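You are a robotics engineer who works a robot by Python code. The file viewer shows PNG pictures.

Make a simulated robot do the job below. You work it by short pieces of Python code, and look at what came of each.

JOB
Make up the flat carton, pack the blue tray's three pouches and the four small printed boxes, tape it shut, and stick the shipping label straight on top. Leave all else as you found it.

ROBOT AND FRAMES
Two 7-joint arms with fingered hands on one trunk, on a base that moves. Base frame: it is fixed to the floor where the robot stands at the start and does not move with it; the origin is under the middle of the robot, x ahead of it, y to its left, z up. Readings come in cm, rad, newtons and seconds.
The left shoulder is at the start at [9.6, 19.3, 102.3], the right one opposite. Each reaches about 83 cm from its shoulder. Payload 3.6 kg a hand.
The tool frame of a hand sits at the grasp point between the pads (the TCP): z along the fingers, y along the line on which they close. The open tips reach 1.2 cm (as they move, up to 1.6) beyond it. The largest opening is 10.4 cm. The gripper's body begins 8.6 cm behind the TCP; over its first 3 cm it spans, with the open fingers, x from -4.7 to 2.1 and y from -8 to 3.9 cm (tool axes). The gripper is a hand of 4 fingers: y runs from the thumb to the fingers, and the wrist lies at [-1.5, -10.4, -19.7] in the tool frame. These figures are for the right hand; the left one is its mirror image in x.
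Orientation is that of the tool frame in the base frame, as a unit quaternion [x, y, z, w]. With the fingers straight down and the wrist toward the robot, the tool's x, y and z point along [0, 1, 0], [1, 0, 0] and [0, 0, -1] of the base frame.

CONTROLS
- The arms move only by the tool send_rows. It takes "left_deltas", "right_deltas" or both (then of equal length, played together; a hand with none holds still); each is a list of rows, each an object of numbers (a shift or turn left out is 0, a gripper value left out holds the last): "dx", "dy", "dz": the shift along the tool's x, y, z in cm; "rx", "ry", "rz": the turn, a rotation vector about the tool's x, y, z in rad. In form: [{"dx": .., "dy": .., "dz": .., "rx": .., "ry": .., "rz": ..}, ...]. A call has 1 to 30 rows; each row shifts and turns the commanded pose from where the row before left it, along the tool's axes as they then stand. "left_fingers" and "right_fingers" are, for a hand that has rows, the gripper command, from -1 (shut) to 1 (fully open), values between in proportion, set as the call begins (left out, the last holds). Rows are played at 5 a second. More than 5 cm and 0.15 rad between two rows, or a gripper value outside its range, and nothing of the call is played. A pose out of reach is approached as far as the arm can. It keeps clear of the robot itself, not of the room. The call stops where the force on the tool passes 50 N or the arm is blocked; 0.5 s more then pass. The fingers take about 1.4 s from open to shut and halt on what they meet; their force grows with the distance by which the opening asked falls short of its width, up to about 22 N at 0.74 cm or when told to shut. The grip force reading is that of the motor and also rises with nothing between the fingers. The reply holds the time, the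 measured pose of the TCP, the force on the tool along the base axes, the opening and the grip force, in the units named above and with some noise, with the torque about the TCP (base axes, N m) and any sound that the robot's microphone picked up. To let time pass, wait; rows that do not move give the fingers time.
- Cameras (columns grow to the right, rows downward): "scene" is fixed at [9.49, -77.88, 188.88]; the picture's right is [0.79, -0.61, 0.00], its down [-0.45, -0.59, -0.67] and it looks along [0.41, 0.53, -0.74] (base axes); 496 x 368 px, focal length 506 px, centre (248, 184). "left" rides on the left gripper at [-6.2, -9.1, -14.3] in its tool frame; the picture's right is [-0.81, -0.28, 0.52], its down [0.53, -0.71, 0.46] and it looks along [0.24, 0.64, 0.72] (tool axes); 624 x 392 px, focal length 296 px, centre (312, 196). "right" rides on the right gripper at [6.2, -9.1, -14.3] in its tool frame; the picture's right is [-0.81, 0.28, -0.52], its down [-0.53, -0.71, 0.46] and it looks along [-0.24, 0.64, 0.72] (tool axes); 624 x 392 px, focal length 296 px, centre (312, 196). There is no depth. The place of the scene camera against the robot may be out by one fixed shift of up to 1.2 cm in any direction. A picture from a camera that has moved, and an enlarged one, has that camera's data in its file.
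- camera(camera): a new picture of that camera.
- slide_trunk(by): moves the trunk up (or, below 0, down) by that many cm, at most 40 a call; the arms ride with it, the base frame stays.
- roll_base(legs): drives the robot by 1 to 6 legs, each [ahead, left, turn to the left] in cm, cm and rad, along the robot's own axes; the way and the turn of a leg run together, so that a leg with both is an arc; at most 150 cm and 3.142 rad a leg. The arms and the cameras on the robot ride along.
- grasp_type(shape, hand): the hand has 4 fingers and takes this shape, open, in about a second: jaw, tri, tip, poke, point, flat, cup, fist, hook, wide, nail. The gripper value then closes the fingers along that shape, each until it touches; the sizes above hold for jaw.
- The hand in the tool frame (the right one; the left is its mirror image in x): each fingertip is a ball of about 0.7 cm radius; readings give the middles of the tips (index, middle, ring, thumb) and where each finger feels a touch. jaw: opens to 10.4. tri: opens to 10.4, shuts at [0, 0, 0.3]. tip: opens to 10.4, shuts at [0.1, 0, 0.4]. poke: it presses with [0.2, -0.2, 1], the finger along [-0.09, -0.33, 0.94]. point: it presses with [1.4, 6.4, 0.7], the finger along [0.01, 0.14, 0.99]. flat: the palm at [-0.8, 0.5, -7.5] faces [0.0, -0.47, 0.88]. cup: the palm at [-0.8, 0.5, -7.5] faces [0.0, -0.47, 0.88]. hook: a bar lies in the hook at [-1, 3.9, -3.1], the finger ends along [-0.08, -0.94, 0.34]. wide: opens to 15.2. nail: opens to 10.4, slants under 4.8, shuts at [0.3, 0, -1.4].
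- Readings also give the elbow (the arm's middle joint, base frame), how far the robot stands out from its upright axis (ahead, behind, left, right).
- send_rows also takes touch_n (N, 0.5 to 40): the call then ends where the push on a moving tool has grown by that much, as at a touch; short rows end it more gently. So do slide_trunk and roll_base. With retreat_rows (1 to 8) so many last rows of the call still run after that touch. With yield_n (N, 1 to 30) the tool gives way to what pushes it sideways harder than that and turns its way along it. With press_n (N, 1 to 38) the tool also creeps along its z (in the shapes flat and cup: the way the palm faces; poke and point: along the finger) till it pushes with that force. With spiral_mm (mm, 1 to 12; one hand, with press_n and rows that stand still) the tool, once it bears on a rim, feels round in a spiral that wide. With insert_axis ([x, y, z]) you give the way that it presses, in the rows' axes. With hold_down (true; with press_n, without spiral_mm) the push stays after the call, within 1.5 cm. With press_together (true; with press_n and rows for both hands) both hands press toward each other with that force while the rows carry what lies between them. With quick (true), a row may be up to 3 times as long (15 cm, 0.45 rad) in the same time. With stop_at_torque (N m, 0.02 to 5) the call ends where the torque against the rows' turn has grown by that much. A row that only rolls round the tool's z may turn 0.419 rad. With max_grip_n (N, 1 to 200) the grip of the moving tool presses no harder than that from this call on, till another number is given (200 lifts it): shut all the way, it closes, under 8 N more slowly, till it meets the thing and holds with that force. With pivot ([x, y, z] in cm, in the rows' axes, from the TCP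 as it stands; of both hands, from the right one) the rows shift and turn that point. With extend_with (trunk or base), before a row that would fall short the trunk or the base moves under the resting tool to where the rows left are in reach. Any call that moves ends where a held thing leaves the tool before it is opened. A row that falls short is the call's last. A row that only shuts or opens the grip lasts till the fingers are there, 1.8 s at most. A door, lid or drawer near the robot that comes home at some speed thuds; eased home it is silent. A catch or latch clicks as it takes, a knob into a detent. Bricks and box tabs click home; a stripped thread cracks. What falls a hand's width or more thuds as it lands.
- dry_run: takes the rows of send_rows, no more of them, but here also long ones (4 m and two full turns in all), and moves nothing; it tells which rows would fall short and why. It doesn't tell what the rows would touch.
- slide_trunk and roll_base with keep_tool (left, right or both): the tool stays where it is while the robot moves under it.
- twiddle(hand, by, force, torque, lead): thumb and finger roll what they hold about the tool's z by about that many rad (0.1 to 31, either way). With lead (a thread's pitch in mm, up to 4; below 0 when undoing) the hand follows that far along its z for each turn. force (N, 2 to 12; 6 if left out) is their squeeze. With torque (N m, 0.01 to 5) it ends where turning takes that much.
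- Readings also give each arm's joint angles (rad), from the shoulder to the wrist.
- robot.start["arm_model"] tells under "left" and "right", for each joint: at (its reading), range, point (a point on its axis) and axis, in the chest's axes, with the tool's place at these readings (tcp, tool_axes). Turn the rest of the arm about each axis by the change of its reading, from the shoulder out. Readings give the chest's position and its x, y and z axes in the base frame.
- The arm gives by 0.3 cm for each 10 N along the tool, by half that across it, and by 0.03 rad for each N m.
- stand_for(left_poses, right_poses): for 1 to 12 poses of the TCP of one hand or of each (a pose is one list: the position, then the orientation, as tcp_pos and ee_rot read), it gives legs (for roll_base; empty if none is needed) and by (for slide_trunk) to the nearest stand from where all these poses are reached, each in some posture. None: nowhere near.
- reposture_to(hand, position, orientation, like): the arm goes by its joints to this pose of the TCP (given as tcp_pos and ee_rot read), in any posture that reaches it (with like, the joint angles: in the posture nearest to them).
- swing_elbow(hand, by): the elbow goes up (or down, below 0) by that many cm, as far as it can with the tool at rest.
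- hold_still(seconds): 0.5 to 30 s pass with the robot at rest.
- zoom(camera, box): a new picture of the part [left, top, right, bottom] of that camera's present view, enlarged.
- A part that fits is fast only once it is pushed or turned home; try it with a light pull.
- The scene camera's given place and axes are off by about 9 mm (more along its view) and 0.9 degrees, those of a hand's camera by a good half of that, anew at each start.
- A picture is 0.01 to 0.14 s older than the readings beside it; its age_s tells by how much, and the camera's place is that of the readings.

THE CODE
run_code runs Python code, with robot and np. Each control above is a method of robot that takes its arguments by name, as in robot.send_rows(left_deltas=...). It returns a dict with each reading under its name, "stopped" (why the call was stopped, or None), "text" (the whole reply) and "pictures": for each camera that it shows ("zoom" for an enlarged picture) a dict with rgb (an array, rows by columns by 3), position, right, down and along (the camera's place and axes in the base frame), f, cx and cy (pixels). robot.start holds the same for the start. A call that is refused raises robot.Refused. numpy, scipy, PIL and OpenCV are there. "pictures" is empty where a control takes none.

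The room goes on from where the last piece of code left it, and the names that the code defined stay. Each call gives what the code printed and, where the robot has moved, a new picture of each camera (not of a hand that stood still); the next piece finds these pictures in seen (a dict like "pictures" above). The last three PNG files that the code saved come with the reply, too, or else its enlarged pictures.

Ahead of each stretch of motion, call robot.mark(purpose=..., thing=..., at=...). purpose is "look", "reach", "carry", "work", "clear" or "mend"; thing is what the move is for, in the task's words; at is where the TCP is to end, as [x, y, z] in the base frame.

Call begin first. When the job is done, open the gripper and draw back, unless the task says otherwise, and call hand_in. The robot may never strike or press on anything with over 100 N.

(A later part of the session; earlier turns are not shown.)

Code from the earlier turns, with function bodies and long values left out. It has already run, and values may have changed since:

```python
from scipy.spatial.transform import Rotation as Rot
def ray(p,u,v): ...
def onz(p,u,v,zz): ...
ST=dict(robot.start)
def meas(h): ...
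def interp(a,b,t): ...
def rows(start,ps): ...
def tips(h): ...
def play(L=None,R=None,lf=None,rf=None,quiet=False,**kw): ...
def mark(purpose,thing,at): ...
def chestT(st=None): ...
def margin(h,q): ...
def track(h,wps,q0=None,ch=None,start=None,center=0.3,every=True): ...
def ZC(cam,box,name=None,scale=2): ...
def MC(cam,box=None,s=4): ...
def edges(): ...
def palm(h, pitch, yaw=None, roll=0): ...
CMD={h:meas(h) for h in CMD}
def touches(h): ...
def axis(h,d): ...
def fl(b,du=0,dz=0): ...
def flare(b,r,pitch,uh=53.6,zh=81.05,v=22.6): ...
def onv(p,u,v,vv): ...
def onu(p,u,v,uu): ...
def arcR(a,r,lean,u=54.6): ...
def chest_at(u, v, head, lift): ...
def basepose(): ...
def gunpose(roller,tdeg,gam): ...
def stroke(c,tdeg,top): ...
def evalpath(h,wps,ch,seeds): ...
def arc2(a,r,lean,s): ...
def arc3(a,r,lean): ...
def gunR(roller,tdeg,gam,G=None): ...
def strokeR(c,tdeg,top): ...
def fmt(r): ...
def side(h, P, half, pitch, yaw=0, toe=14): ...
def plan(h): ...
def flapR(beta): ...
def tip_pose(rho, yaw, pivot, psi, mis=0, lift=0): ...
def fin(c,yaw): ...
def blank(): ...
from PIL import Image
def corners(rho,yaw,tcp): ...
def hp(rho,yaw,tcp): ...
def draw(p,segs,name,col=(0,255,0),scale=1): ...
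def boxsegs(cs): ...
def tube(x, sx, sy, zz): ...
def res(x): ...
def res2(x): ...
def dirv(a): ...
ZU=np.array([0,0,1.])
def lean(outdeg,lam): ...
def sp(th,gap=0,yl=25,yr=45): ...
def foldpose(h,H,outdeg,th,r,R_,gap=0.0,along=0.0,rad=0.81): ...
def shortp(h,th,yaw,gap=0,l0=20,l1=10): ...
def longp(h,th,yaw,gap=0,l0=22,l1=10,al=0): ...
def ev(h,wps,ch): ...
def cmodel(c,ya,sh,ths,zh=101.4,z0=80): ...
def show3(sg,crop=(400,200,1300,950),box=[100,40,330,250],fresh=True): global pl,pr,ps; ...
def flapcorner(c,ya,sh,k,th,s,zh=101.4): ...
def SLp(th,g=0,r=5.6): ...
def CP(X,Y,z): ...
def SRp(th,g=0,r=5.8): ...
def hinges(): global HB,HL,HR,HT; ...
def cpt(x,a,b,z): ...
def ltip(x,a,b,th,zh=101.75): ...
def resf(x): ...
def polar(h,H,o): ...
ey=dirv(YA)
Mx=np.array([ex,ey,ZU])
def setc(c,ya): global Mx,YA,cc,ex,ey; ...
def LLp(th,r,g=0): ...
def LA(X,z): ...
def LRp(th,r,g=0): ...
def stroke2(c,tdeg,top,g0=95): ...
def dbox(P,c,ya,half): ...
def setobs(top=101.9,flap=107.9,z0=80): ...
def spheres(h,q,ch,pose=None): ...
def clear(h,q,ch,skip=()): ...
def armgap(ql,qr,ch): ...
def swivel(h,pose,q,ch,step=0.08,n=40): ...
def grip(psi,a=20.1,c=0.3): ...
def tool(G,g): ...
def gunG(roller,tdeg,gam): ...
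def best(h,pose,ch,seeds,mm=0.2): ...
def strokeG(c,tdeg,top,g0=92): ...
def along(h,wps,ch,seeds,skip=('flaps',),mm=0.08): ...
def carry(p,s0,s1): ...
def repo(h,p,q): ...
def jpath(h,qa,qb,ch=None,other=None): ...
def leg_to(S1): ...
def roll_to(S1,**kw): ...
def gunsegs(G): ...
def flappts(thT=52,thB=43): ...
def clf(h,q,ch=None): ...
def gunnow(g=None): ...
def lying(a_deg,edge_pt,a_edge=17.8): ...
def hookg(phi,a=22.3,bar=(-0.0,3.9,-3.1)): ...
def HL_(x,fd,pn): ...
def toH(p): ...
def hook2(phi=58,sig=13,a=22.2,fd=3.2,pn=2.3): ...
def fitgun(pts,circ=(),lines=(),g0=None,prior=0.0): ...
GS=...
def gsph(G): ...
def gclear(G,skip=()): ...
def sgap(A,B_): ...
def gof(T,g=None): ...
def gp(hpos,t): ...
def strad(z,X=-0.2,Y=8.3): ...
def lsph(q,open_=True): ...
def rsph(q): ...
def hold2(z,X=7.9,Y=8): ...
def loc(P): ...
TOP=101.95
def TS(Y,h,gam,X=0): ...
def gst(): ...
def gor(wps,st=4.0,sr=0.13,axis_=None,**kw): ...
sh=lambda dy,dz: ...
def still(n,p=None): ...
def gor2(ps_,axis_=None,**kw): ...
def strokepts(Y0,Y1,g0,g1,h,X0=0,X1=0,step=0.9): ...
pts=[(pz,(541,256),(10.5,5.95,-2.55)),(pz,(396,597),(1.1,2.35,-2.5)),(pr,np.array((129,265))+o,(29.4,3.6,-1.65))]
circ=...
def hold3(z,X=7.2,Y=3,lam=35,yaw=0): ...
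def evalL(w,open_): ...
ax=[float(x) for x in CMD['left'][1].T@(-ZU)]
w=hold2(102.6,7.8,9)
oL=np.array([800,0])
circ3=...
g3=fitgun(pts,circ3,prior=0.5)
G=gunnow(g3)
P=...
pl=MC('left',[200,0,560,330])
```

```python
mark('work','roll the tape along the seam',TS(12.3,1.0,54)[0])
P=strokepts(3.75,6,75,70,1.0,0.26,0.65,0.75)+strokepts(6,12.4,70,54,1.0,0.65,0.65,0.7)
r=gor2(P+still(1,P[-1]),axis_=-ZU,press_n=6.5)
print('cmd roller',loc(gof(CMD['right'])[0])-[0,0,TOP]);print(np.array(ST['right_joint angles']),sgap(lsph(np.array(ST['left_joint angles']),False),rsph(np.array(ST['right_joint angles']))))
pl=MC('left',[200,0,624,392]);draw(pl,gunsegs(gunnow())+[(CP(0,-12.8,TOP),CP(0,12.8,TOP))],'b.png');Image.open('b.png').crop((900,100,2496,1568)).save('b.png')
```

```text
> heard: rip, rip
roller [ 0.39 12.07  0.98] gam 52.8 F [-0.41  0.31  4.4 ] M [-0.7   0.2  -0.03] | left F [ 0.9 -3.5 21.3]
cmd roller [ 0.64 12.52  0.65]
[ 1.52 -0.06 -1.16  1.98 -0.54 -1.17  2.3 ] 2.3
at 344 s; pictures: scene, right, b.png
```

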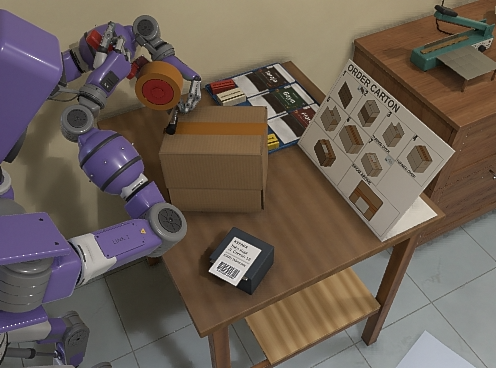

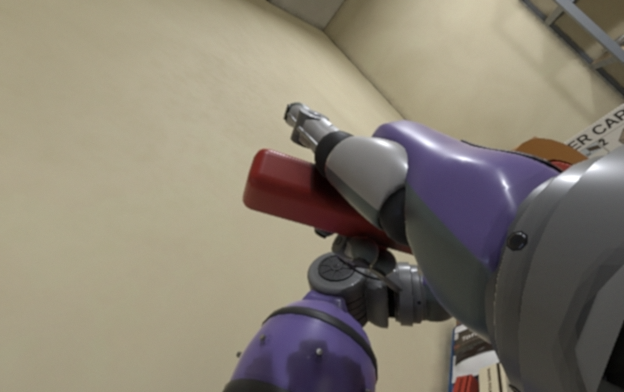

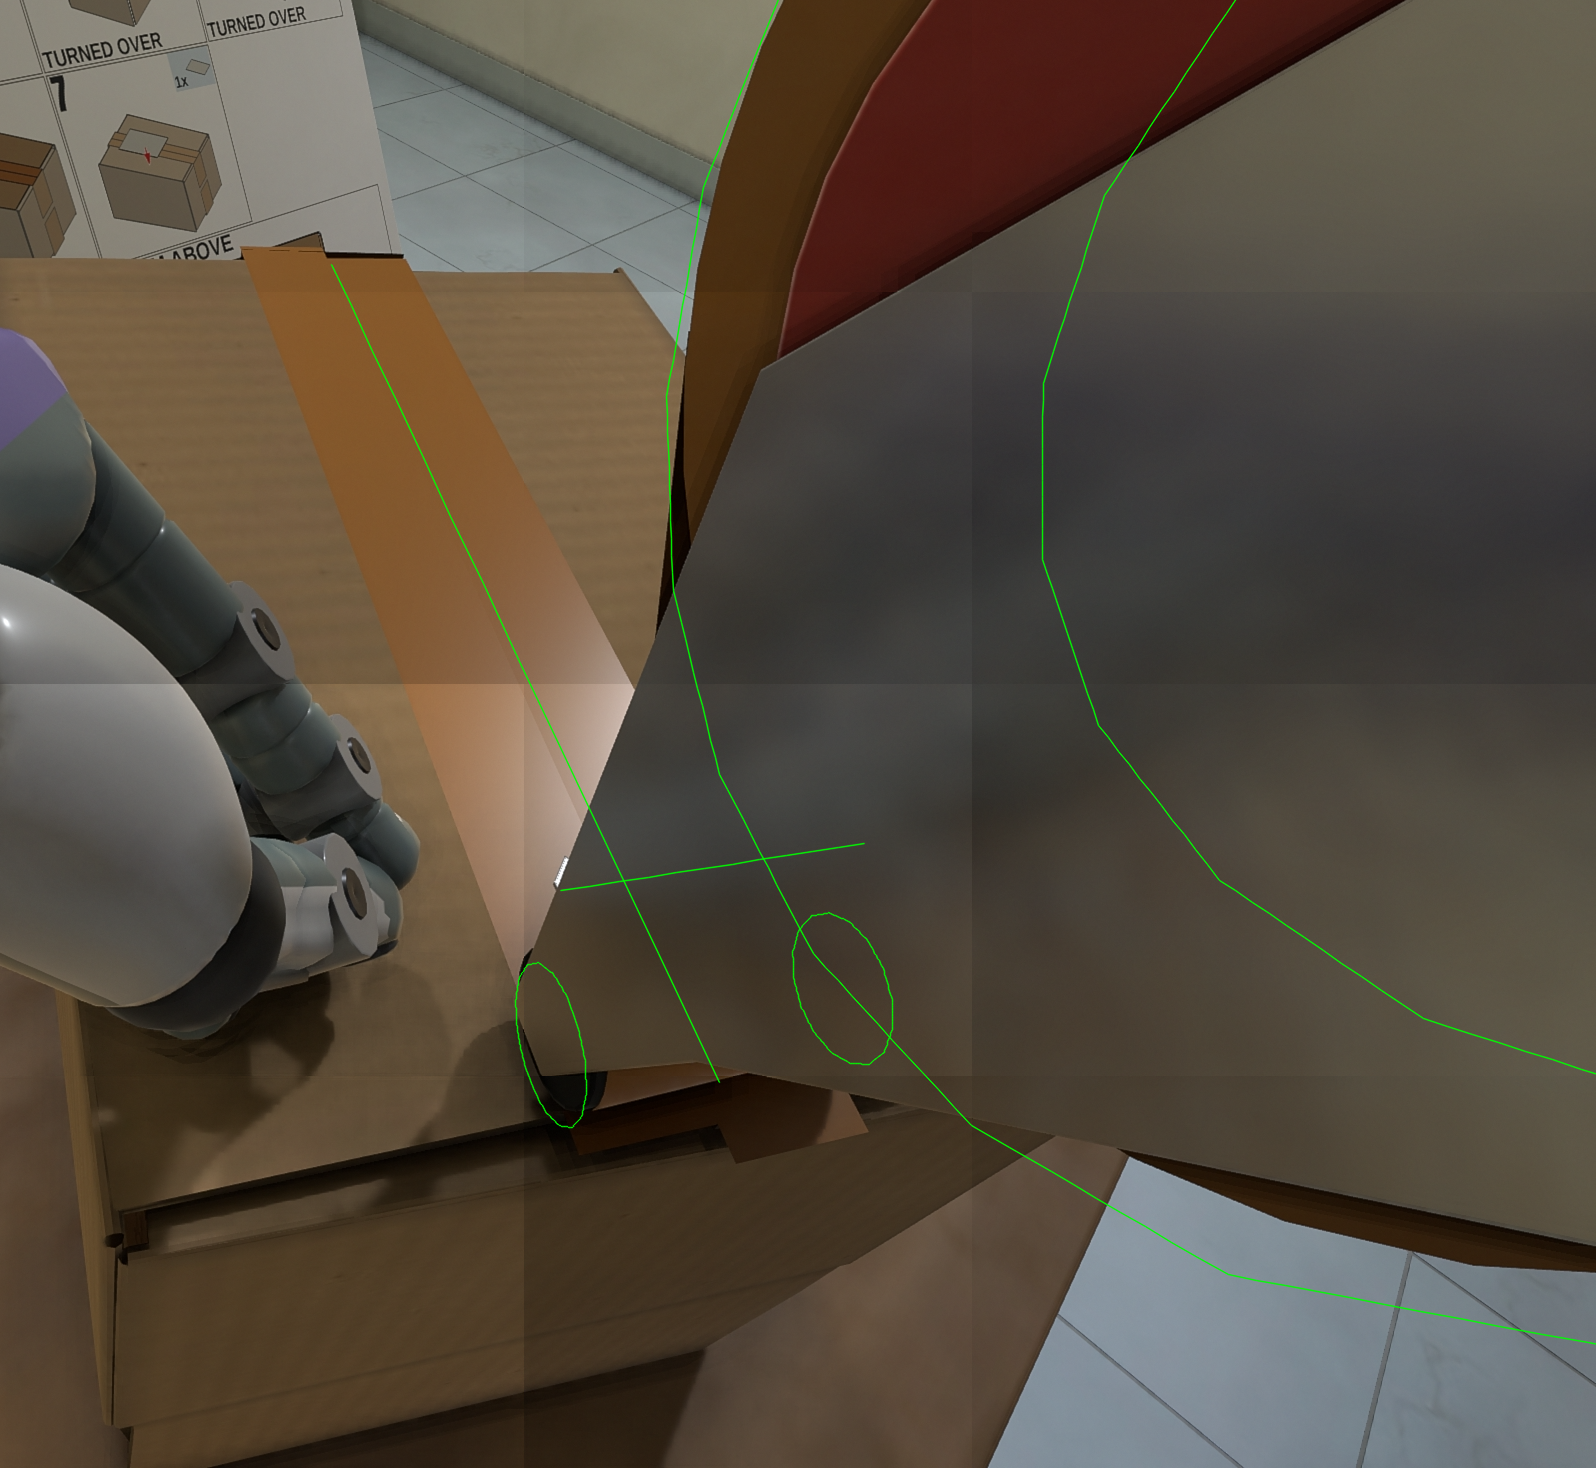

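```python
G=gunnow()
def ongun(p,uv,c=2.85,G=None):
    G=G or gunnow();o_,d=ray(p,*uv);n=G[1][:,2];t=((G[0]+c*n)-o_)@n/(d@n);return (G[1].T@(o_+t*d-G[0])).round(2)
for uv in [(520,1020),(541,1076),(700,1063),(1130,1155),(1590,1243),(762,370),(1400,2),(557,885),(567,858)]: print(uv,ongun(pl,np.array(uv)+[900,100],2.55))
print(GS.round(1).tolist())
pz=ZC('scene',[120,50,230,150],'a.png');draw(pz,gunsegs(G),'a.png')
ql=np.array(ST['left_joint angles']);qr=np.array(ST['right_joint angles']);Ls=lsph(ql,False)
for gam in(30,36,42):
    W=[TS(14.4,0.3,(gam+54)/2-3,.6),TS(14.3,-2,gam+2,.6),TS(14.2,-6.3,gam,.6),TS(14.6,-6.3,58,.6)];q=qr;a=CMD['right'];o_=[]
    for w in W:
        q=track('right',[w],q0=q,start=a,every=False);a=w;o_.append((round(margin('right',q),2),sgap(Ls,rsph(q)),clear('right',q,chestT())[0]))
    print(gam,o_,robot.dry_run(right_deltas=rows(CMD['right'],W))['text'].split('\n')[0])
```

```text
(520, 1020) [-1.01  0.17  2.55]
(541, 1076) [-0.45 -0.58  2.55]
(700, 1063) [4.3  0.6  2.55]
(1130, 1155) [9.91 1.13 2.55]
(1590, 1243) [12.46  1.43  2.55]
(762, 370) [7.19 7.7  2.55]
(1400, 2) [12.63  7.64  2.55]
(557, 885) [1.03 2.42 2.55]
(567, 858) [1.48 2.82 2.55]
[[0.0, 0.0, -1.4, 1.4], [0.0, 0.0, 1.4, 1.4], [4.0, 2.5, 0.0, 2.9], [13.1, 6.0, 0.0, 3.3], [11.8, 8.2, 0.0, 3.3], [9.2, 8.2, 0.0, 3.3], [7.9, 6.0, 0.0, 3.3], [9.2, 3.7, 0.0, 3.3], [11.8, 3.7, 0.0, 3.3], [18.0, 3.6, 0.0, 2.0], [22.0, 3.6, 0.0, 2.0], [25.0, 3.6, 0.0, 2.0], [28.0, 3.6, 0.0, 2.0]]
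30 [(0.22, 2.1, 12.1), (0.24, 0.4, 10.9), (0.27, 0.8, 11.0), (0.22, 2.4, 11.1)] every row is in reach
36 [(0.22, 2.8, 12.2), (0.24, 1.1, 11.2), (0.26, 0.8, 10.9), (0.22, 2.4, 11.1)] every row is in reach
42 [(0.22, 3.5, 12.0), (0.23, 2.3, 11.5), (0.25, 1.3, 10.8), (0.22, 2.4, 11.0)] every row is in reach
at 344 s; pictures: scene, a.png
```

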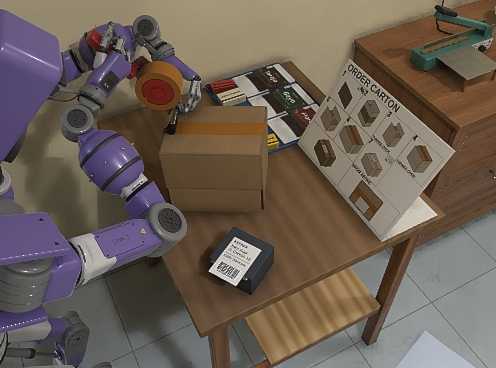

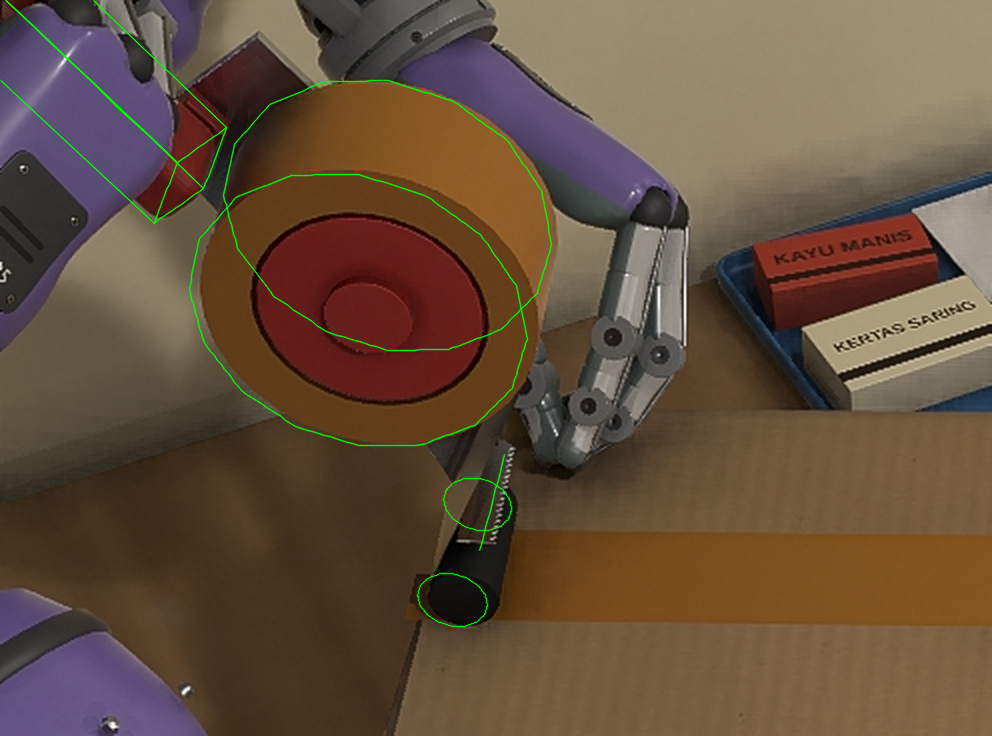

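```python
mark('work','roll the tape over the edge and down the end wall',TS(14.2,-6.5,37,.6)[0])
r=gor2([TS(13.1,0.65,52,.62),TS(13.6,0.5,50,.6),TS(14.0,0.2,48,.6),TS(14.3,-0.2,46,.6),TS(14.4,-0.6,43.5,.6),TS(14.4,-0.9,41,.6)])
c0=CMD['right']
r=gor2([sh(-0.25,0),sh(-0.45,0)]+still(3,sh(-0.45,0)),axis_=-ey,press_n=5)
print('cmd roller',loc(gof(CMD['right'])[0])-[0,0,TOP])
pz=ZC('scene',[120,60,230,160],'a.png');draw(pz,gunsegs(gunnow()),'a.png')
```

```text
roller [ 0.29 13.42  0.39] gam 38.1 F [ 2.07  3.99 11.1 ] M [-1.69  0.36  0.  ] | left F [ 1.3 -6.1 22.5]
  > right_mean force: [-3.21, 3.22, 11.15]
roller [ 0.36 13.14  0.15] gam 38.1 F [ 1.22  4.04 10.3 ] M [-1.65  0.36 -0.06] | left F [ 1.6 -7.2 22. ]
cmd roller [ 0.52 14.03 -0.8 ]
at 347 s; pictures: scene, right, a.png
```

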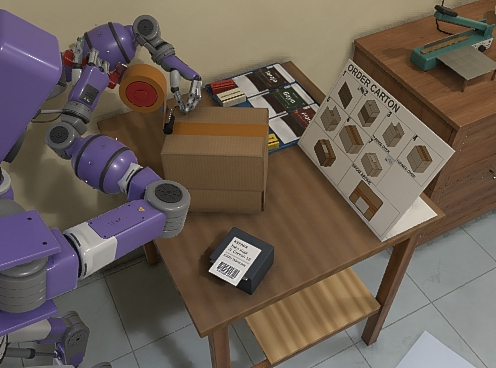

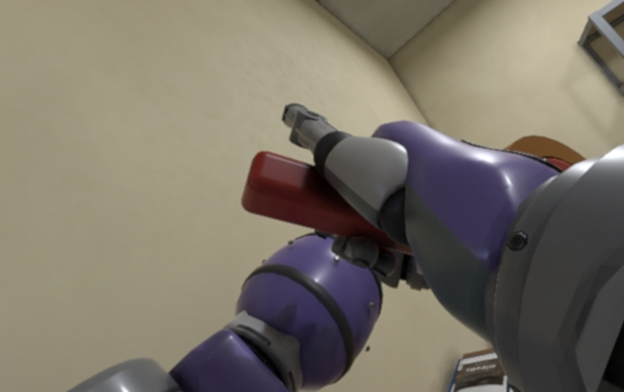

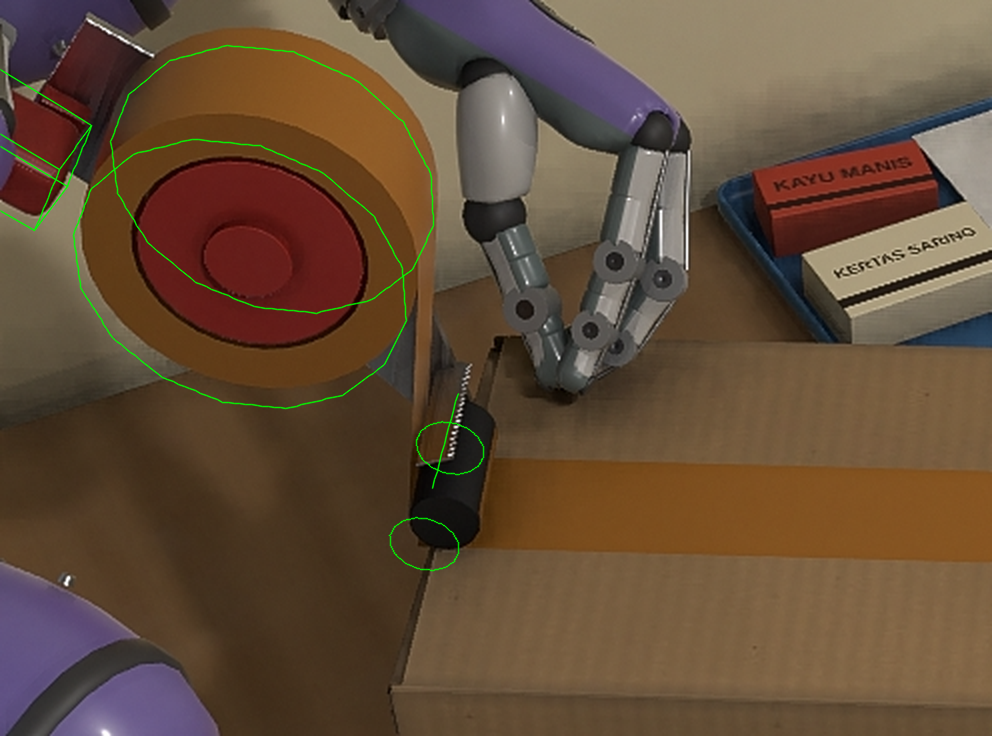

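```python
mark('work','roll the tape over the edge',TS(15,-0.8,40,.6)[0])
r=gor2([TS(14.2,-0.3,41,.55),TS(14.5,0.0,41,.55),TS(14.85,-0.1,40.5,.55),TS(15.1,-0.4,40,.55),TS(15.15,-0.9,39.5,.55)])
pz=ZC('scene',[120,60,230,160],'a.png');draw(pz,gunsegs(gunnow()),'a.png')
pl=MC('left',[200,100,624,392]);draw(pl,gunsegs(gunnow()),'b.png');Image.open('b.png').crop((900,400,2496,1568)).save('b.png')
```

```text
roller [ 0.66 15.16 -1.51] gam 40.3 F [-0.27  0.3  -4.3 ] M [ 0.48 -0.2  -0.02] | left F [ 0.6 -2.7 20.7]
at 349 s; pictures: scene, right, a.png, b.png
```

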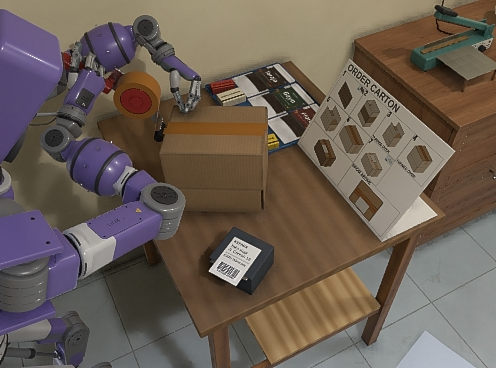

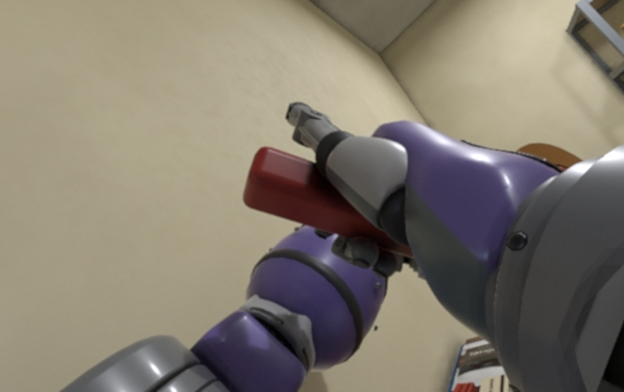

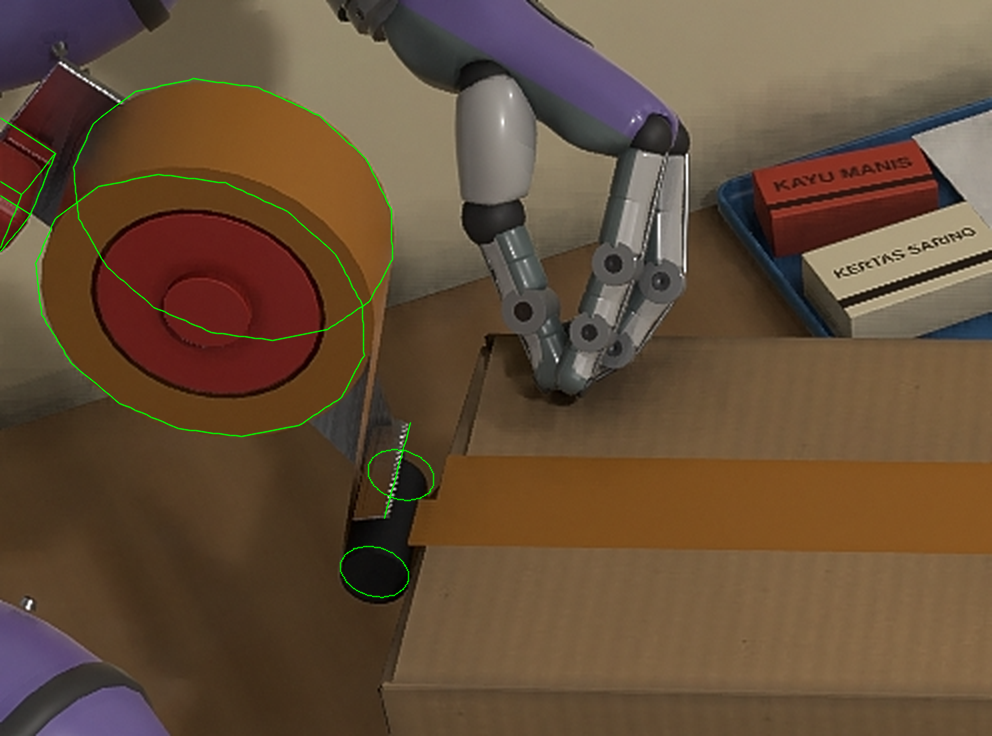

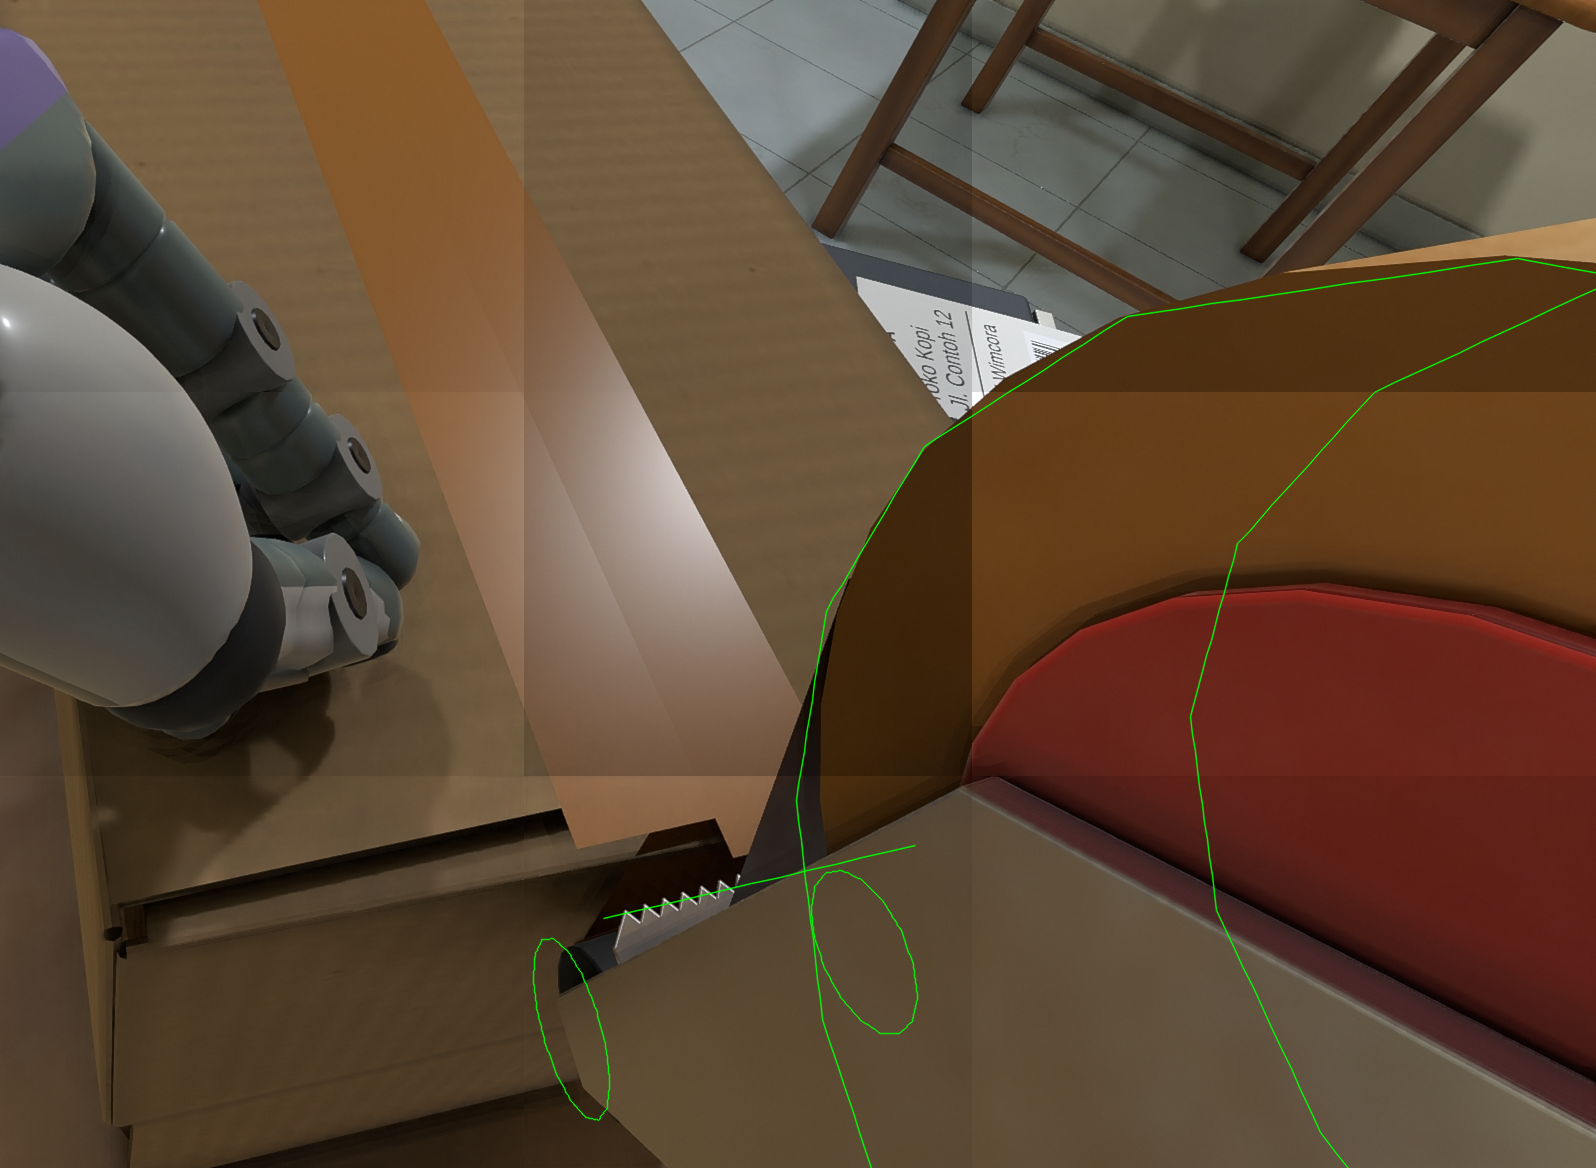

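```python
mark('work','roll the tape down the end wall',TS(13.2,-6,37,.6)[0])
w=TS(13.5,-0.15,38,.65)
r=gor2([TS(14.7,-0.5,39,.6),TS(14.2,-0.25,38.5,.65),TS(13.8,-0.15,38,.65),w]+still(4,w),axis_=-ey,press_n=5)
print('cmd roller',loc(gof(CMD['right'])[0])-[0,0,TOP])
pz=ZC('scene',[120,60,230,160],'a.png');draw(pz,gunsegs(gunnow()),'a.png')
```

```text
> right_mean force: [-2.56, 2.44, -3.95]
roller [ 0.71 13.48 -0.77] gam 39.5 F [ 0.06  3.54 -4.  ] M [ 1.09 -0.19 -0.2 ] | left F [ 2.5 -5.1 22.5]
cmd roller [ 0.69 13.02 -0.29]
at 351 s; pictures: scene, right, a.png
```

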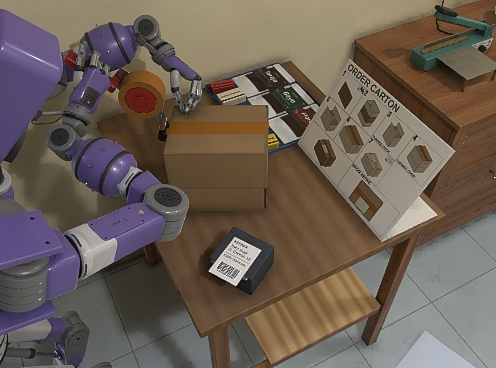

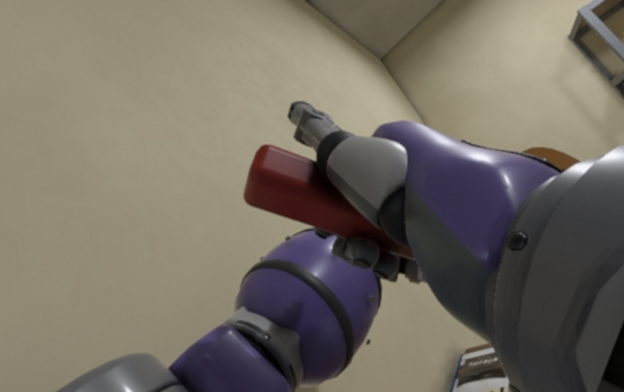

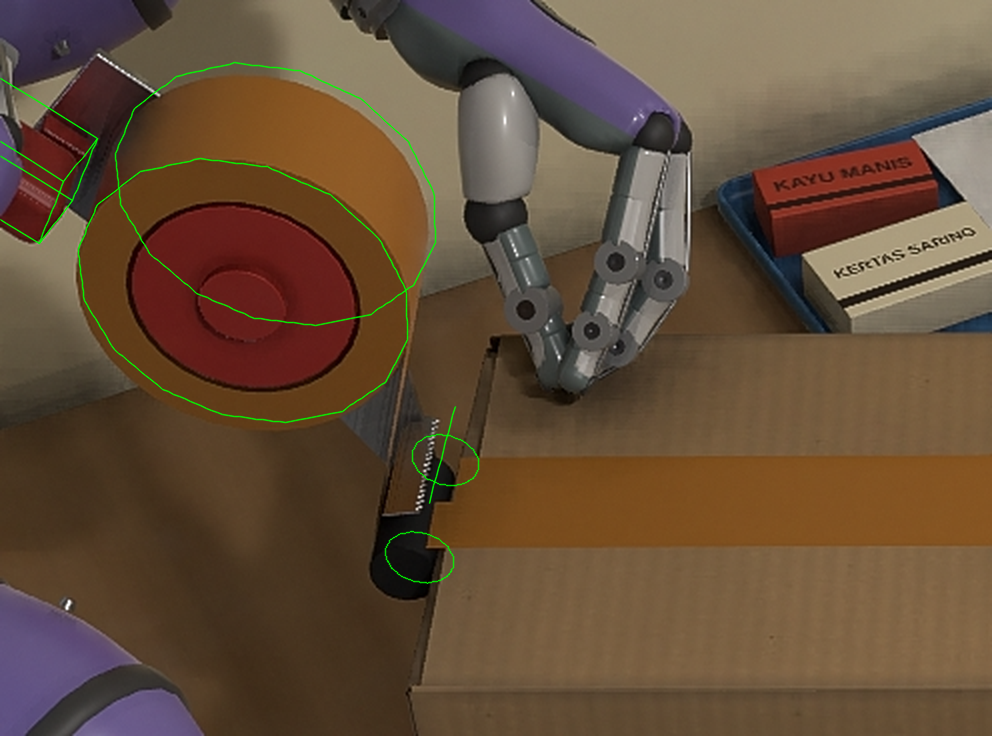

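```python
mark('work','hold the carton down',meas('left')[0])
ax=[float(x) for x in CMD['left'][1].T@(-ZU)]
r=play(L=[CMD['left']]*3,press_n=33,hold_down=True,insert_axis=ax,quiet=True);gst()
mark('work','roll the tape down the end wall',TS(13,-6,37,.6)[0])
c0=CMD['right']
r=gor2([sh(-0.15,-0.1),sh(-0.25,-0.4)]+[sh(-0.25,-0.4-0.55*i) for i in range(1,5)],axis_=-ey,press_n=5)
print('cmd roller',loc(gof(CMD['right'])[0])-[0,0,TOP])
pz=ZC('scene',[120,60,280,200],'a.png');draw(pz,gunsegs(gunnow()),'a.png')
```

```text
roller [ 0.65 13.54 -0.81] gam 39.5 F [-0.43  3.64 -4.  ] M [ 1.08 -0.23 -0.16] | left F [ 0.9 -7.5 31.2]
  > heard: rip
roller [ 0.65 13.24 -3.43] gam 39.7 F [-0.43  3.64 -3.9 ] M [ 1.11 -0.11 -0.27] | left F [ 1.9 -6.5 31.3]
cmd roller [ 0.71 12.73 -2.91]
at 353 s; pictures: scene, right, a.png
```

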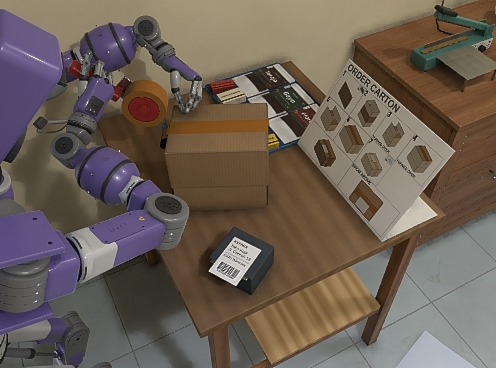

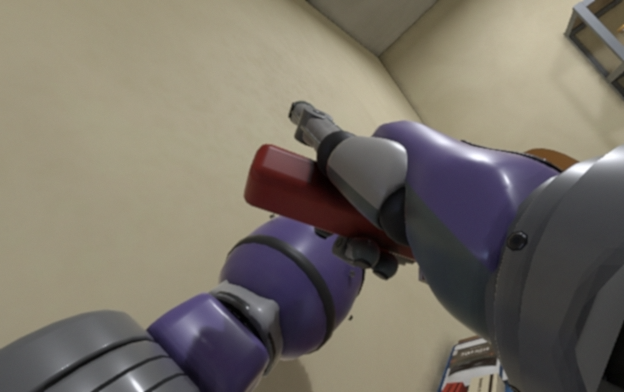

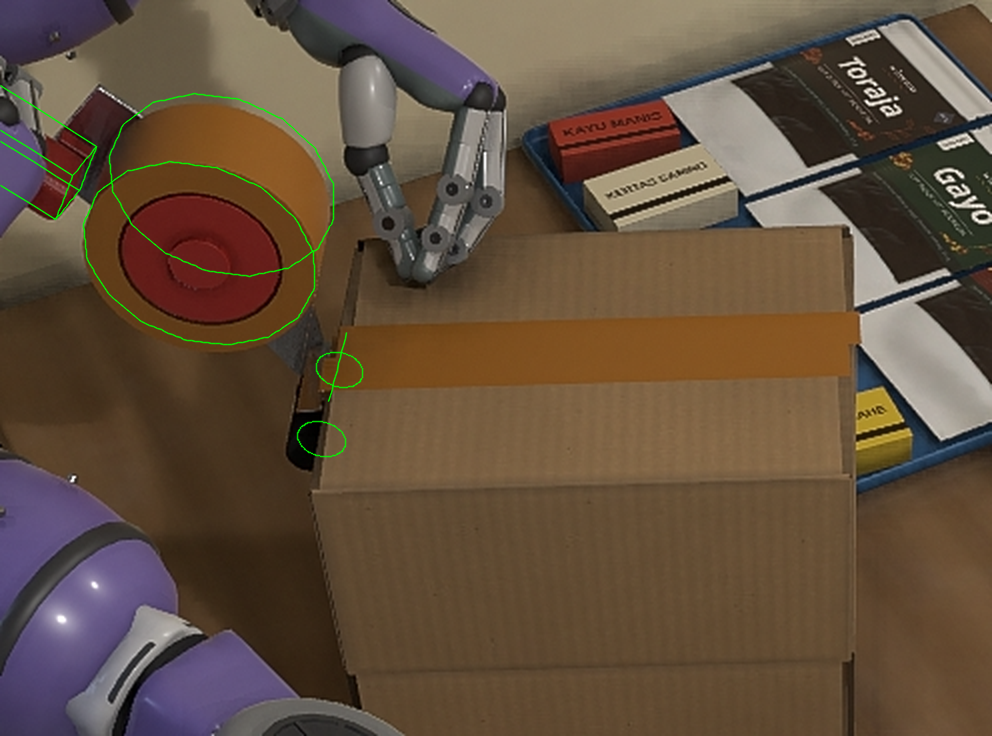

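```python
c0=CMD['right']
r=gor2([sh(0,-0.55*i) for i in range(1,7)],axis_=-ey,press_n=4.6)
print('cmd roller',loc(gof(CMD['right'])[0])-[0,0,TOP]);print(sgap(lsph(np.array(ST['left_joint angles']),False),rsph(np.array(ST['right_joint angles']))))
pz=ZC('scene',[125,80,205,160],'a.png');draw(pz,gunsegs(gunnow()),'a.png')
pl=MC('left',[200,100,624,392]);Image.fromarray(pl['rgb']).crop((900,400,2496,1568)).save('b.png')
```

```text
> heard: rip
roller [ 0.68 13.04 -6.76] gam 39.6 F [-1.05  4.03 -3.8 ] M [ 1.12 -0.17 -0.29] | left F [ 2.8 -6.4 31.1]
cmd roller [ 0.71 12.54 -6.24]
1.6
at 355 s; pictures: scene, right, a.png, b.png
```

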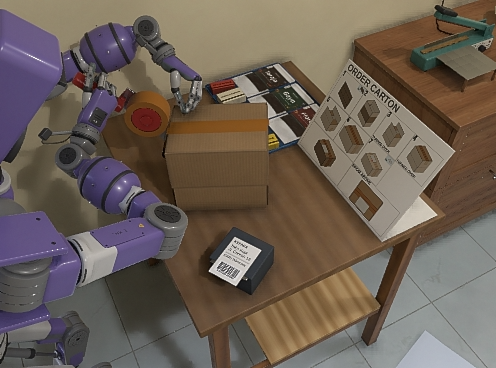

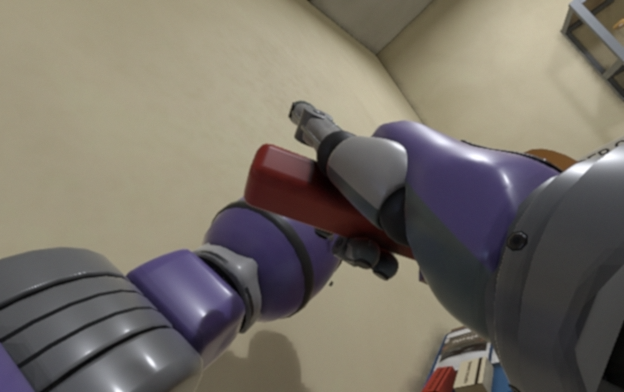

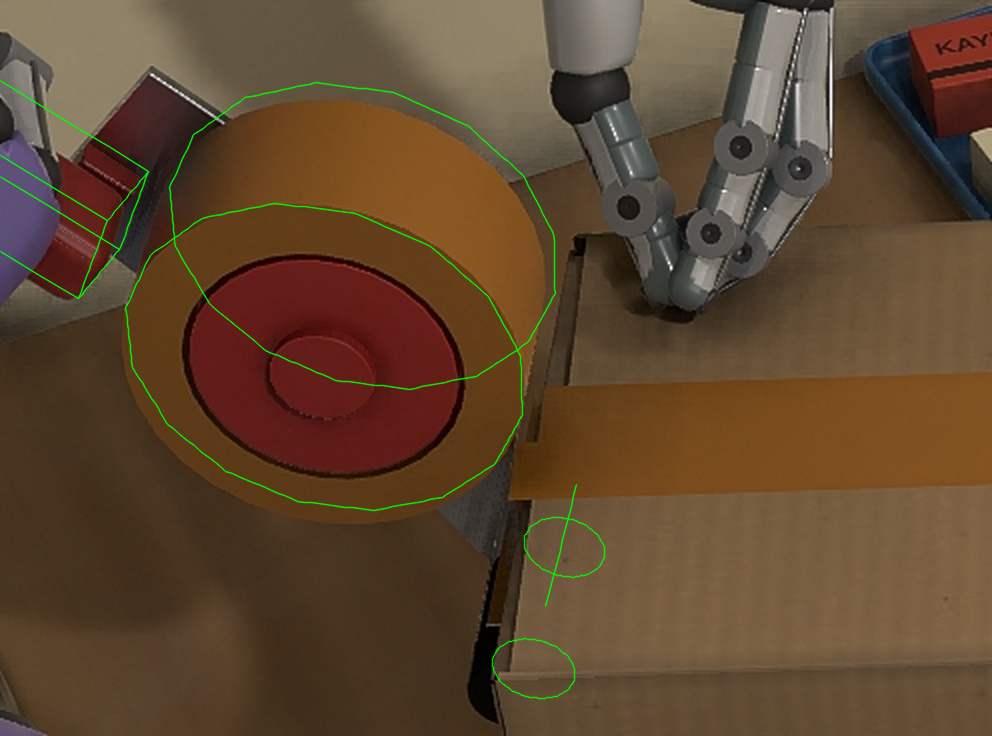

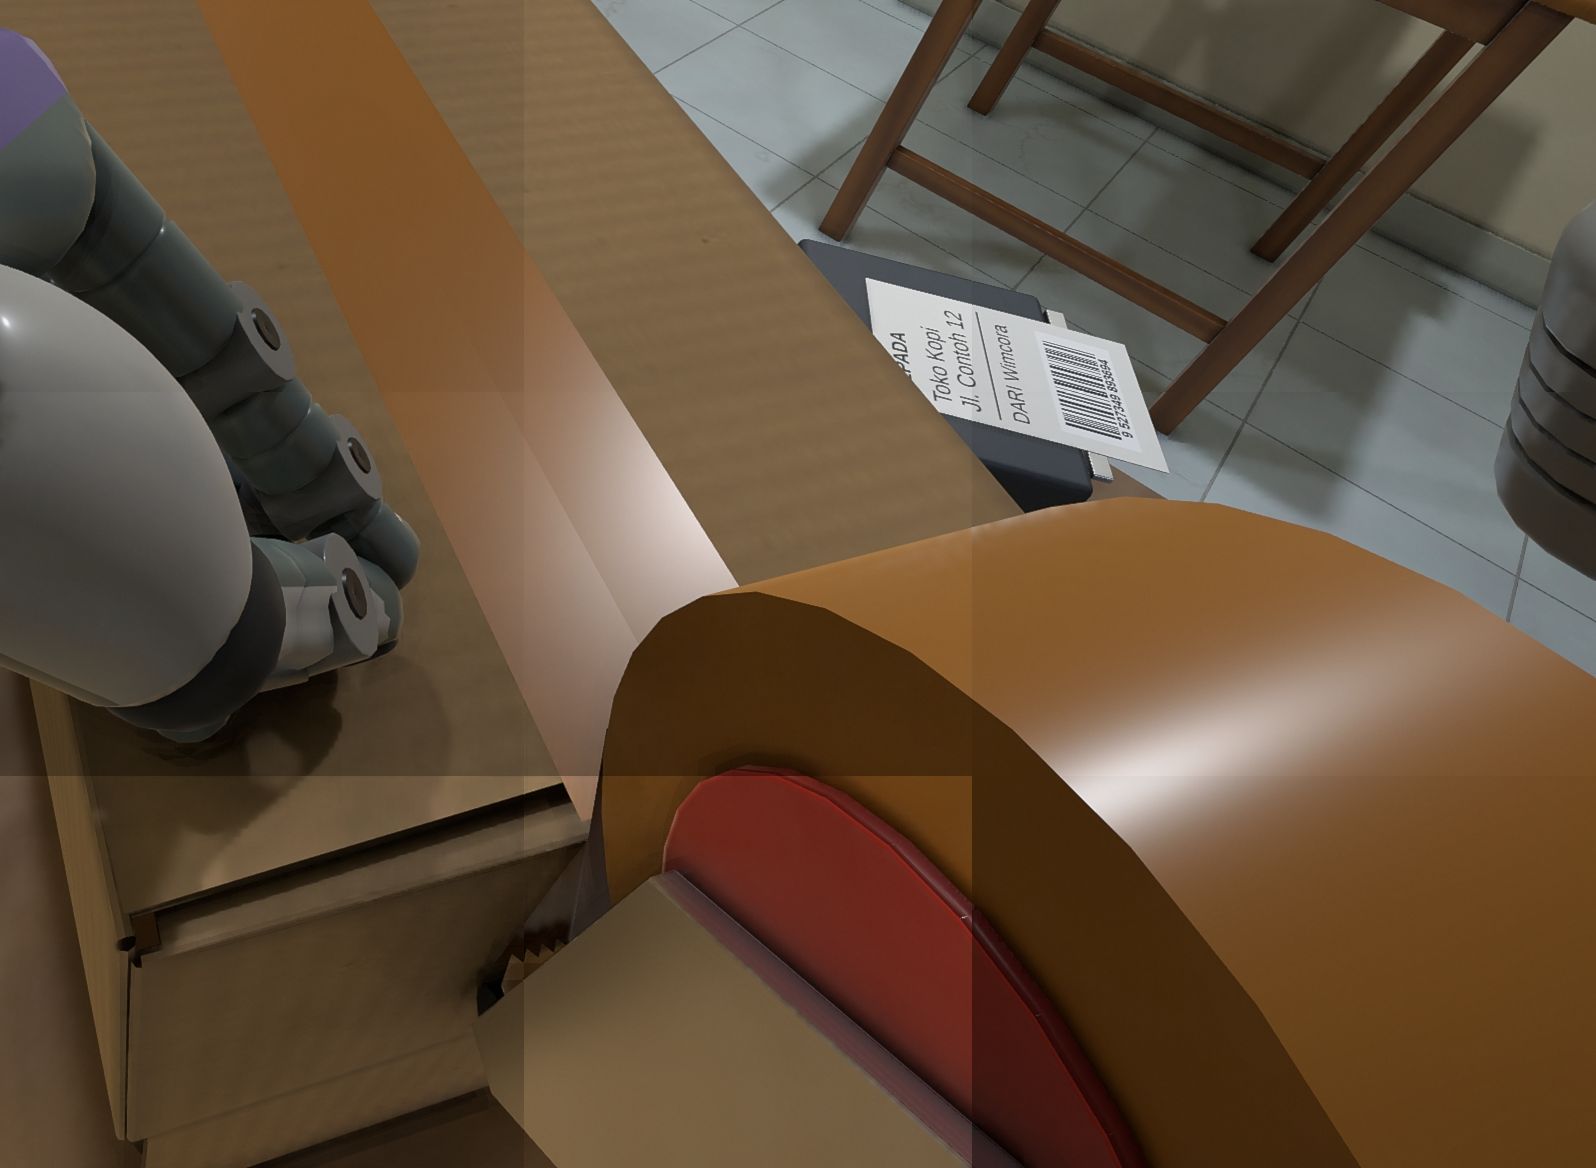

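```python
mark('work','cut the tape with the blade',TS(12.54,-6.24,52,.71)[0])
r=gor2([TS(12.54,-6.24,38+2*i,.71) for i in range(1,8)]+still(2,TS(12.54,-6.24,52,.71)),axis_=-ey,press_n=4.6)
print('cmd roller',loc(gof(CMD['right'])[0])-[0,0,TOP])
pz=ZC('scene',[125,80,205,160],'a.png');draw(pz,gunsegs(gunnow()),'a.png')
pl=MC('left',[200,100,624,392]);Image.fromarray(pl['rgb']).crop((900,400,2496,1568)).save('b.png')
```

```text
> right_mean force: [-1.24, 0.88, -3.21]
roller [ 0.82 14.09 -6.17] gam 52.6 F [ 0.11  1.98 -3.6 ] M [ 0.49 -0.15 -0.07] | left F [ 1.5 -4.2 30.7]
cmd roller [ 0.83 13.86 -6.02]
at 357 s; pictures: scene, right, a.png, b.png
```

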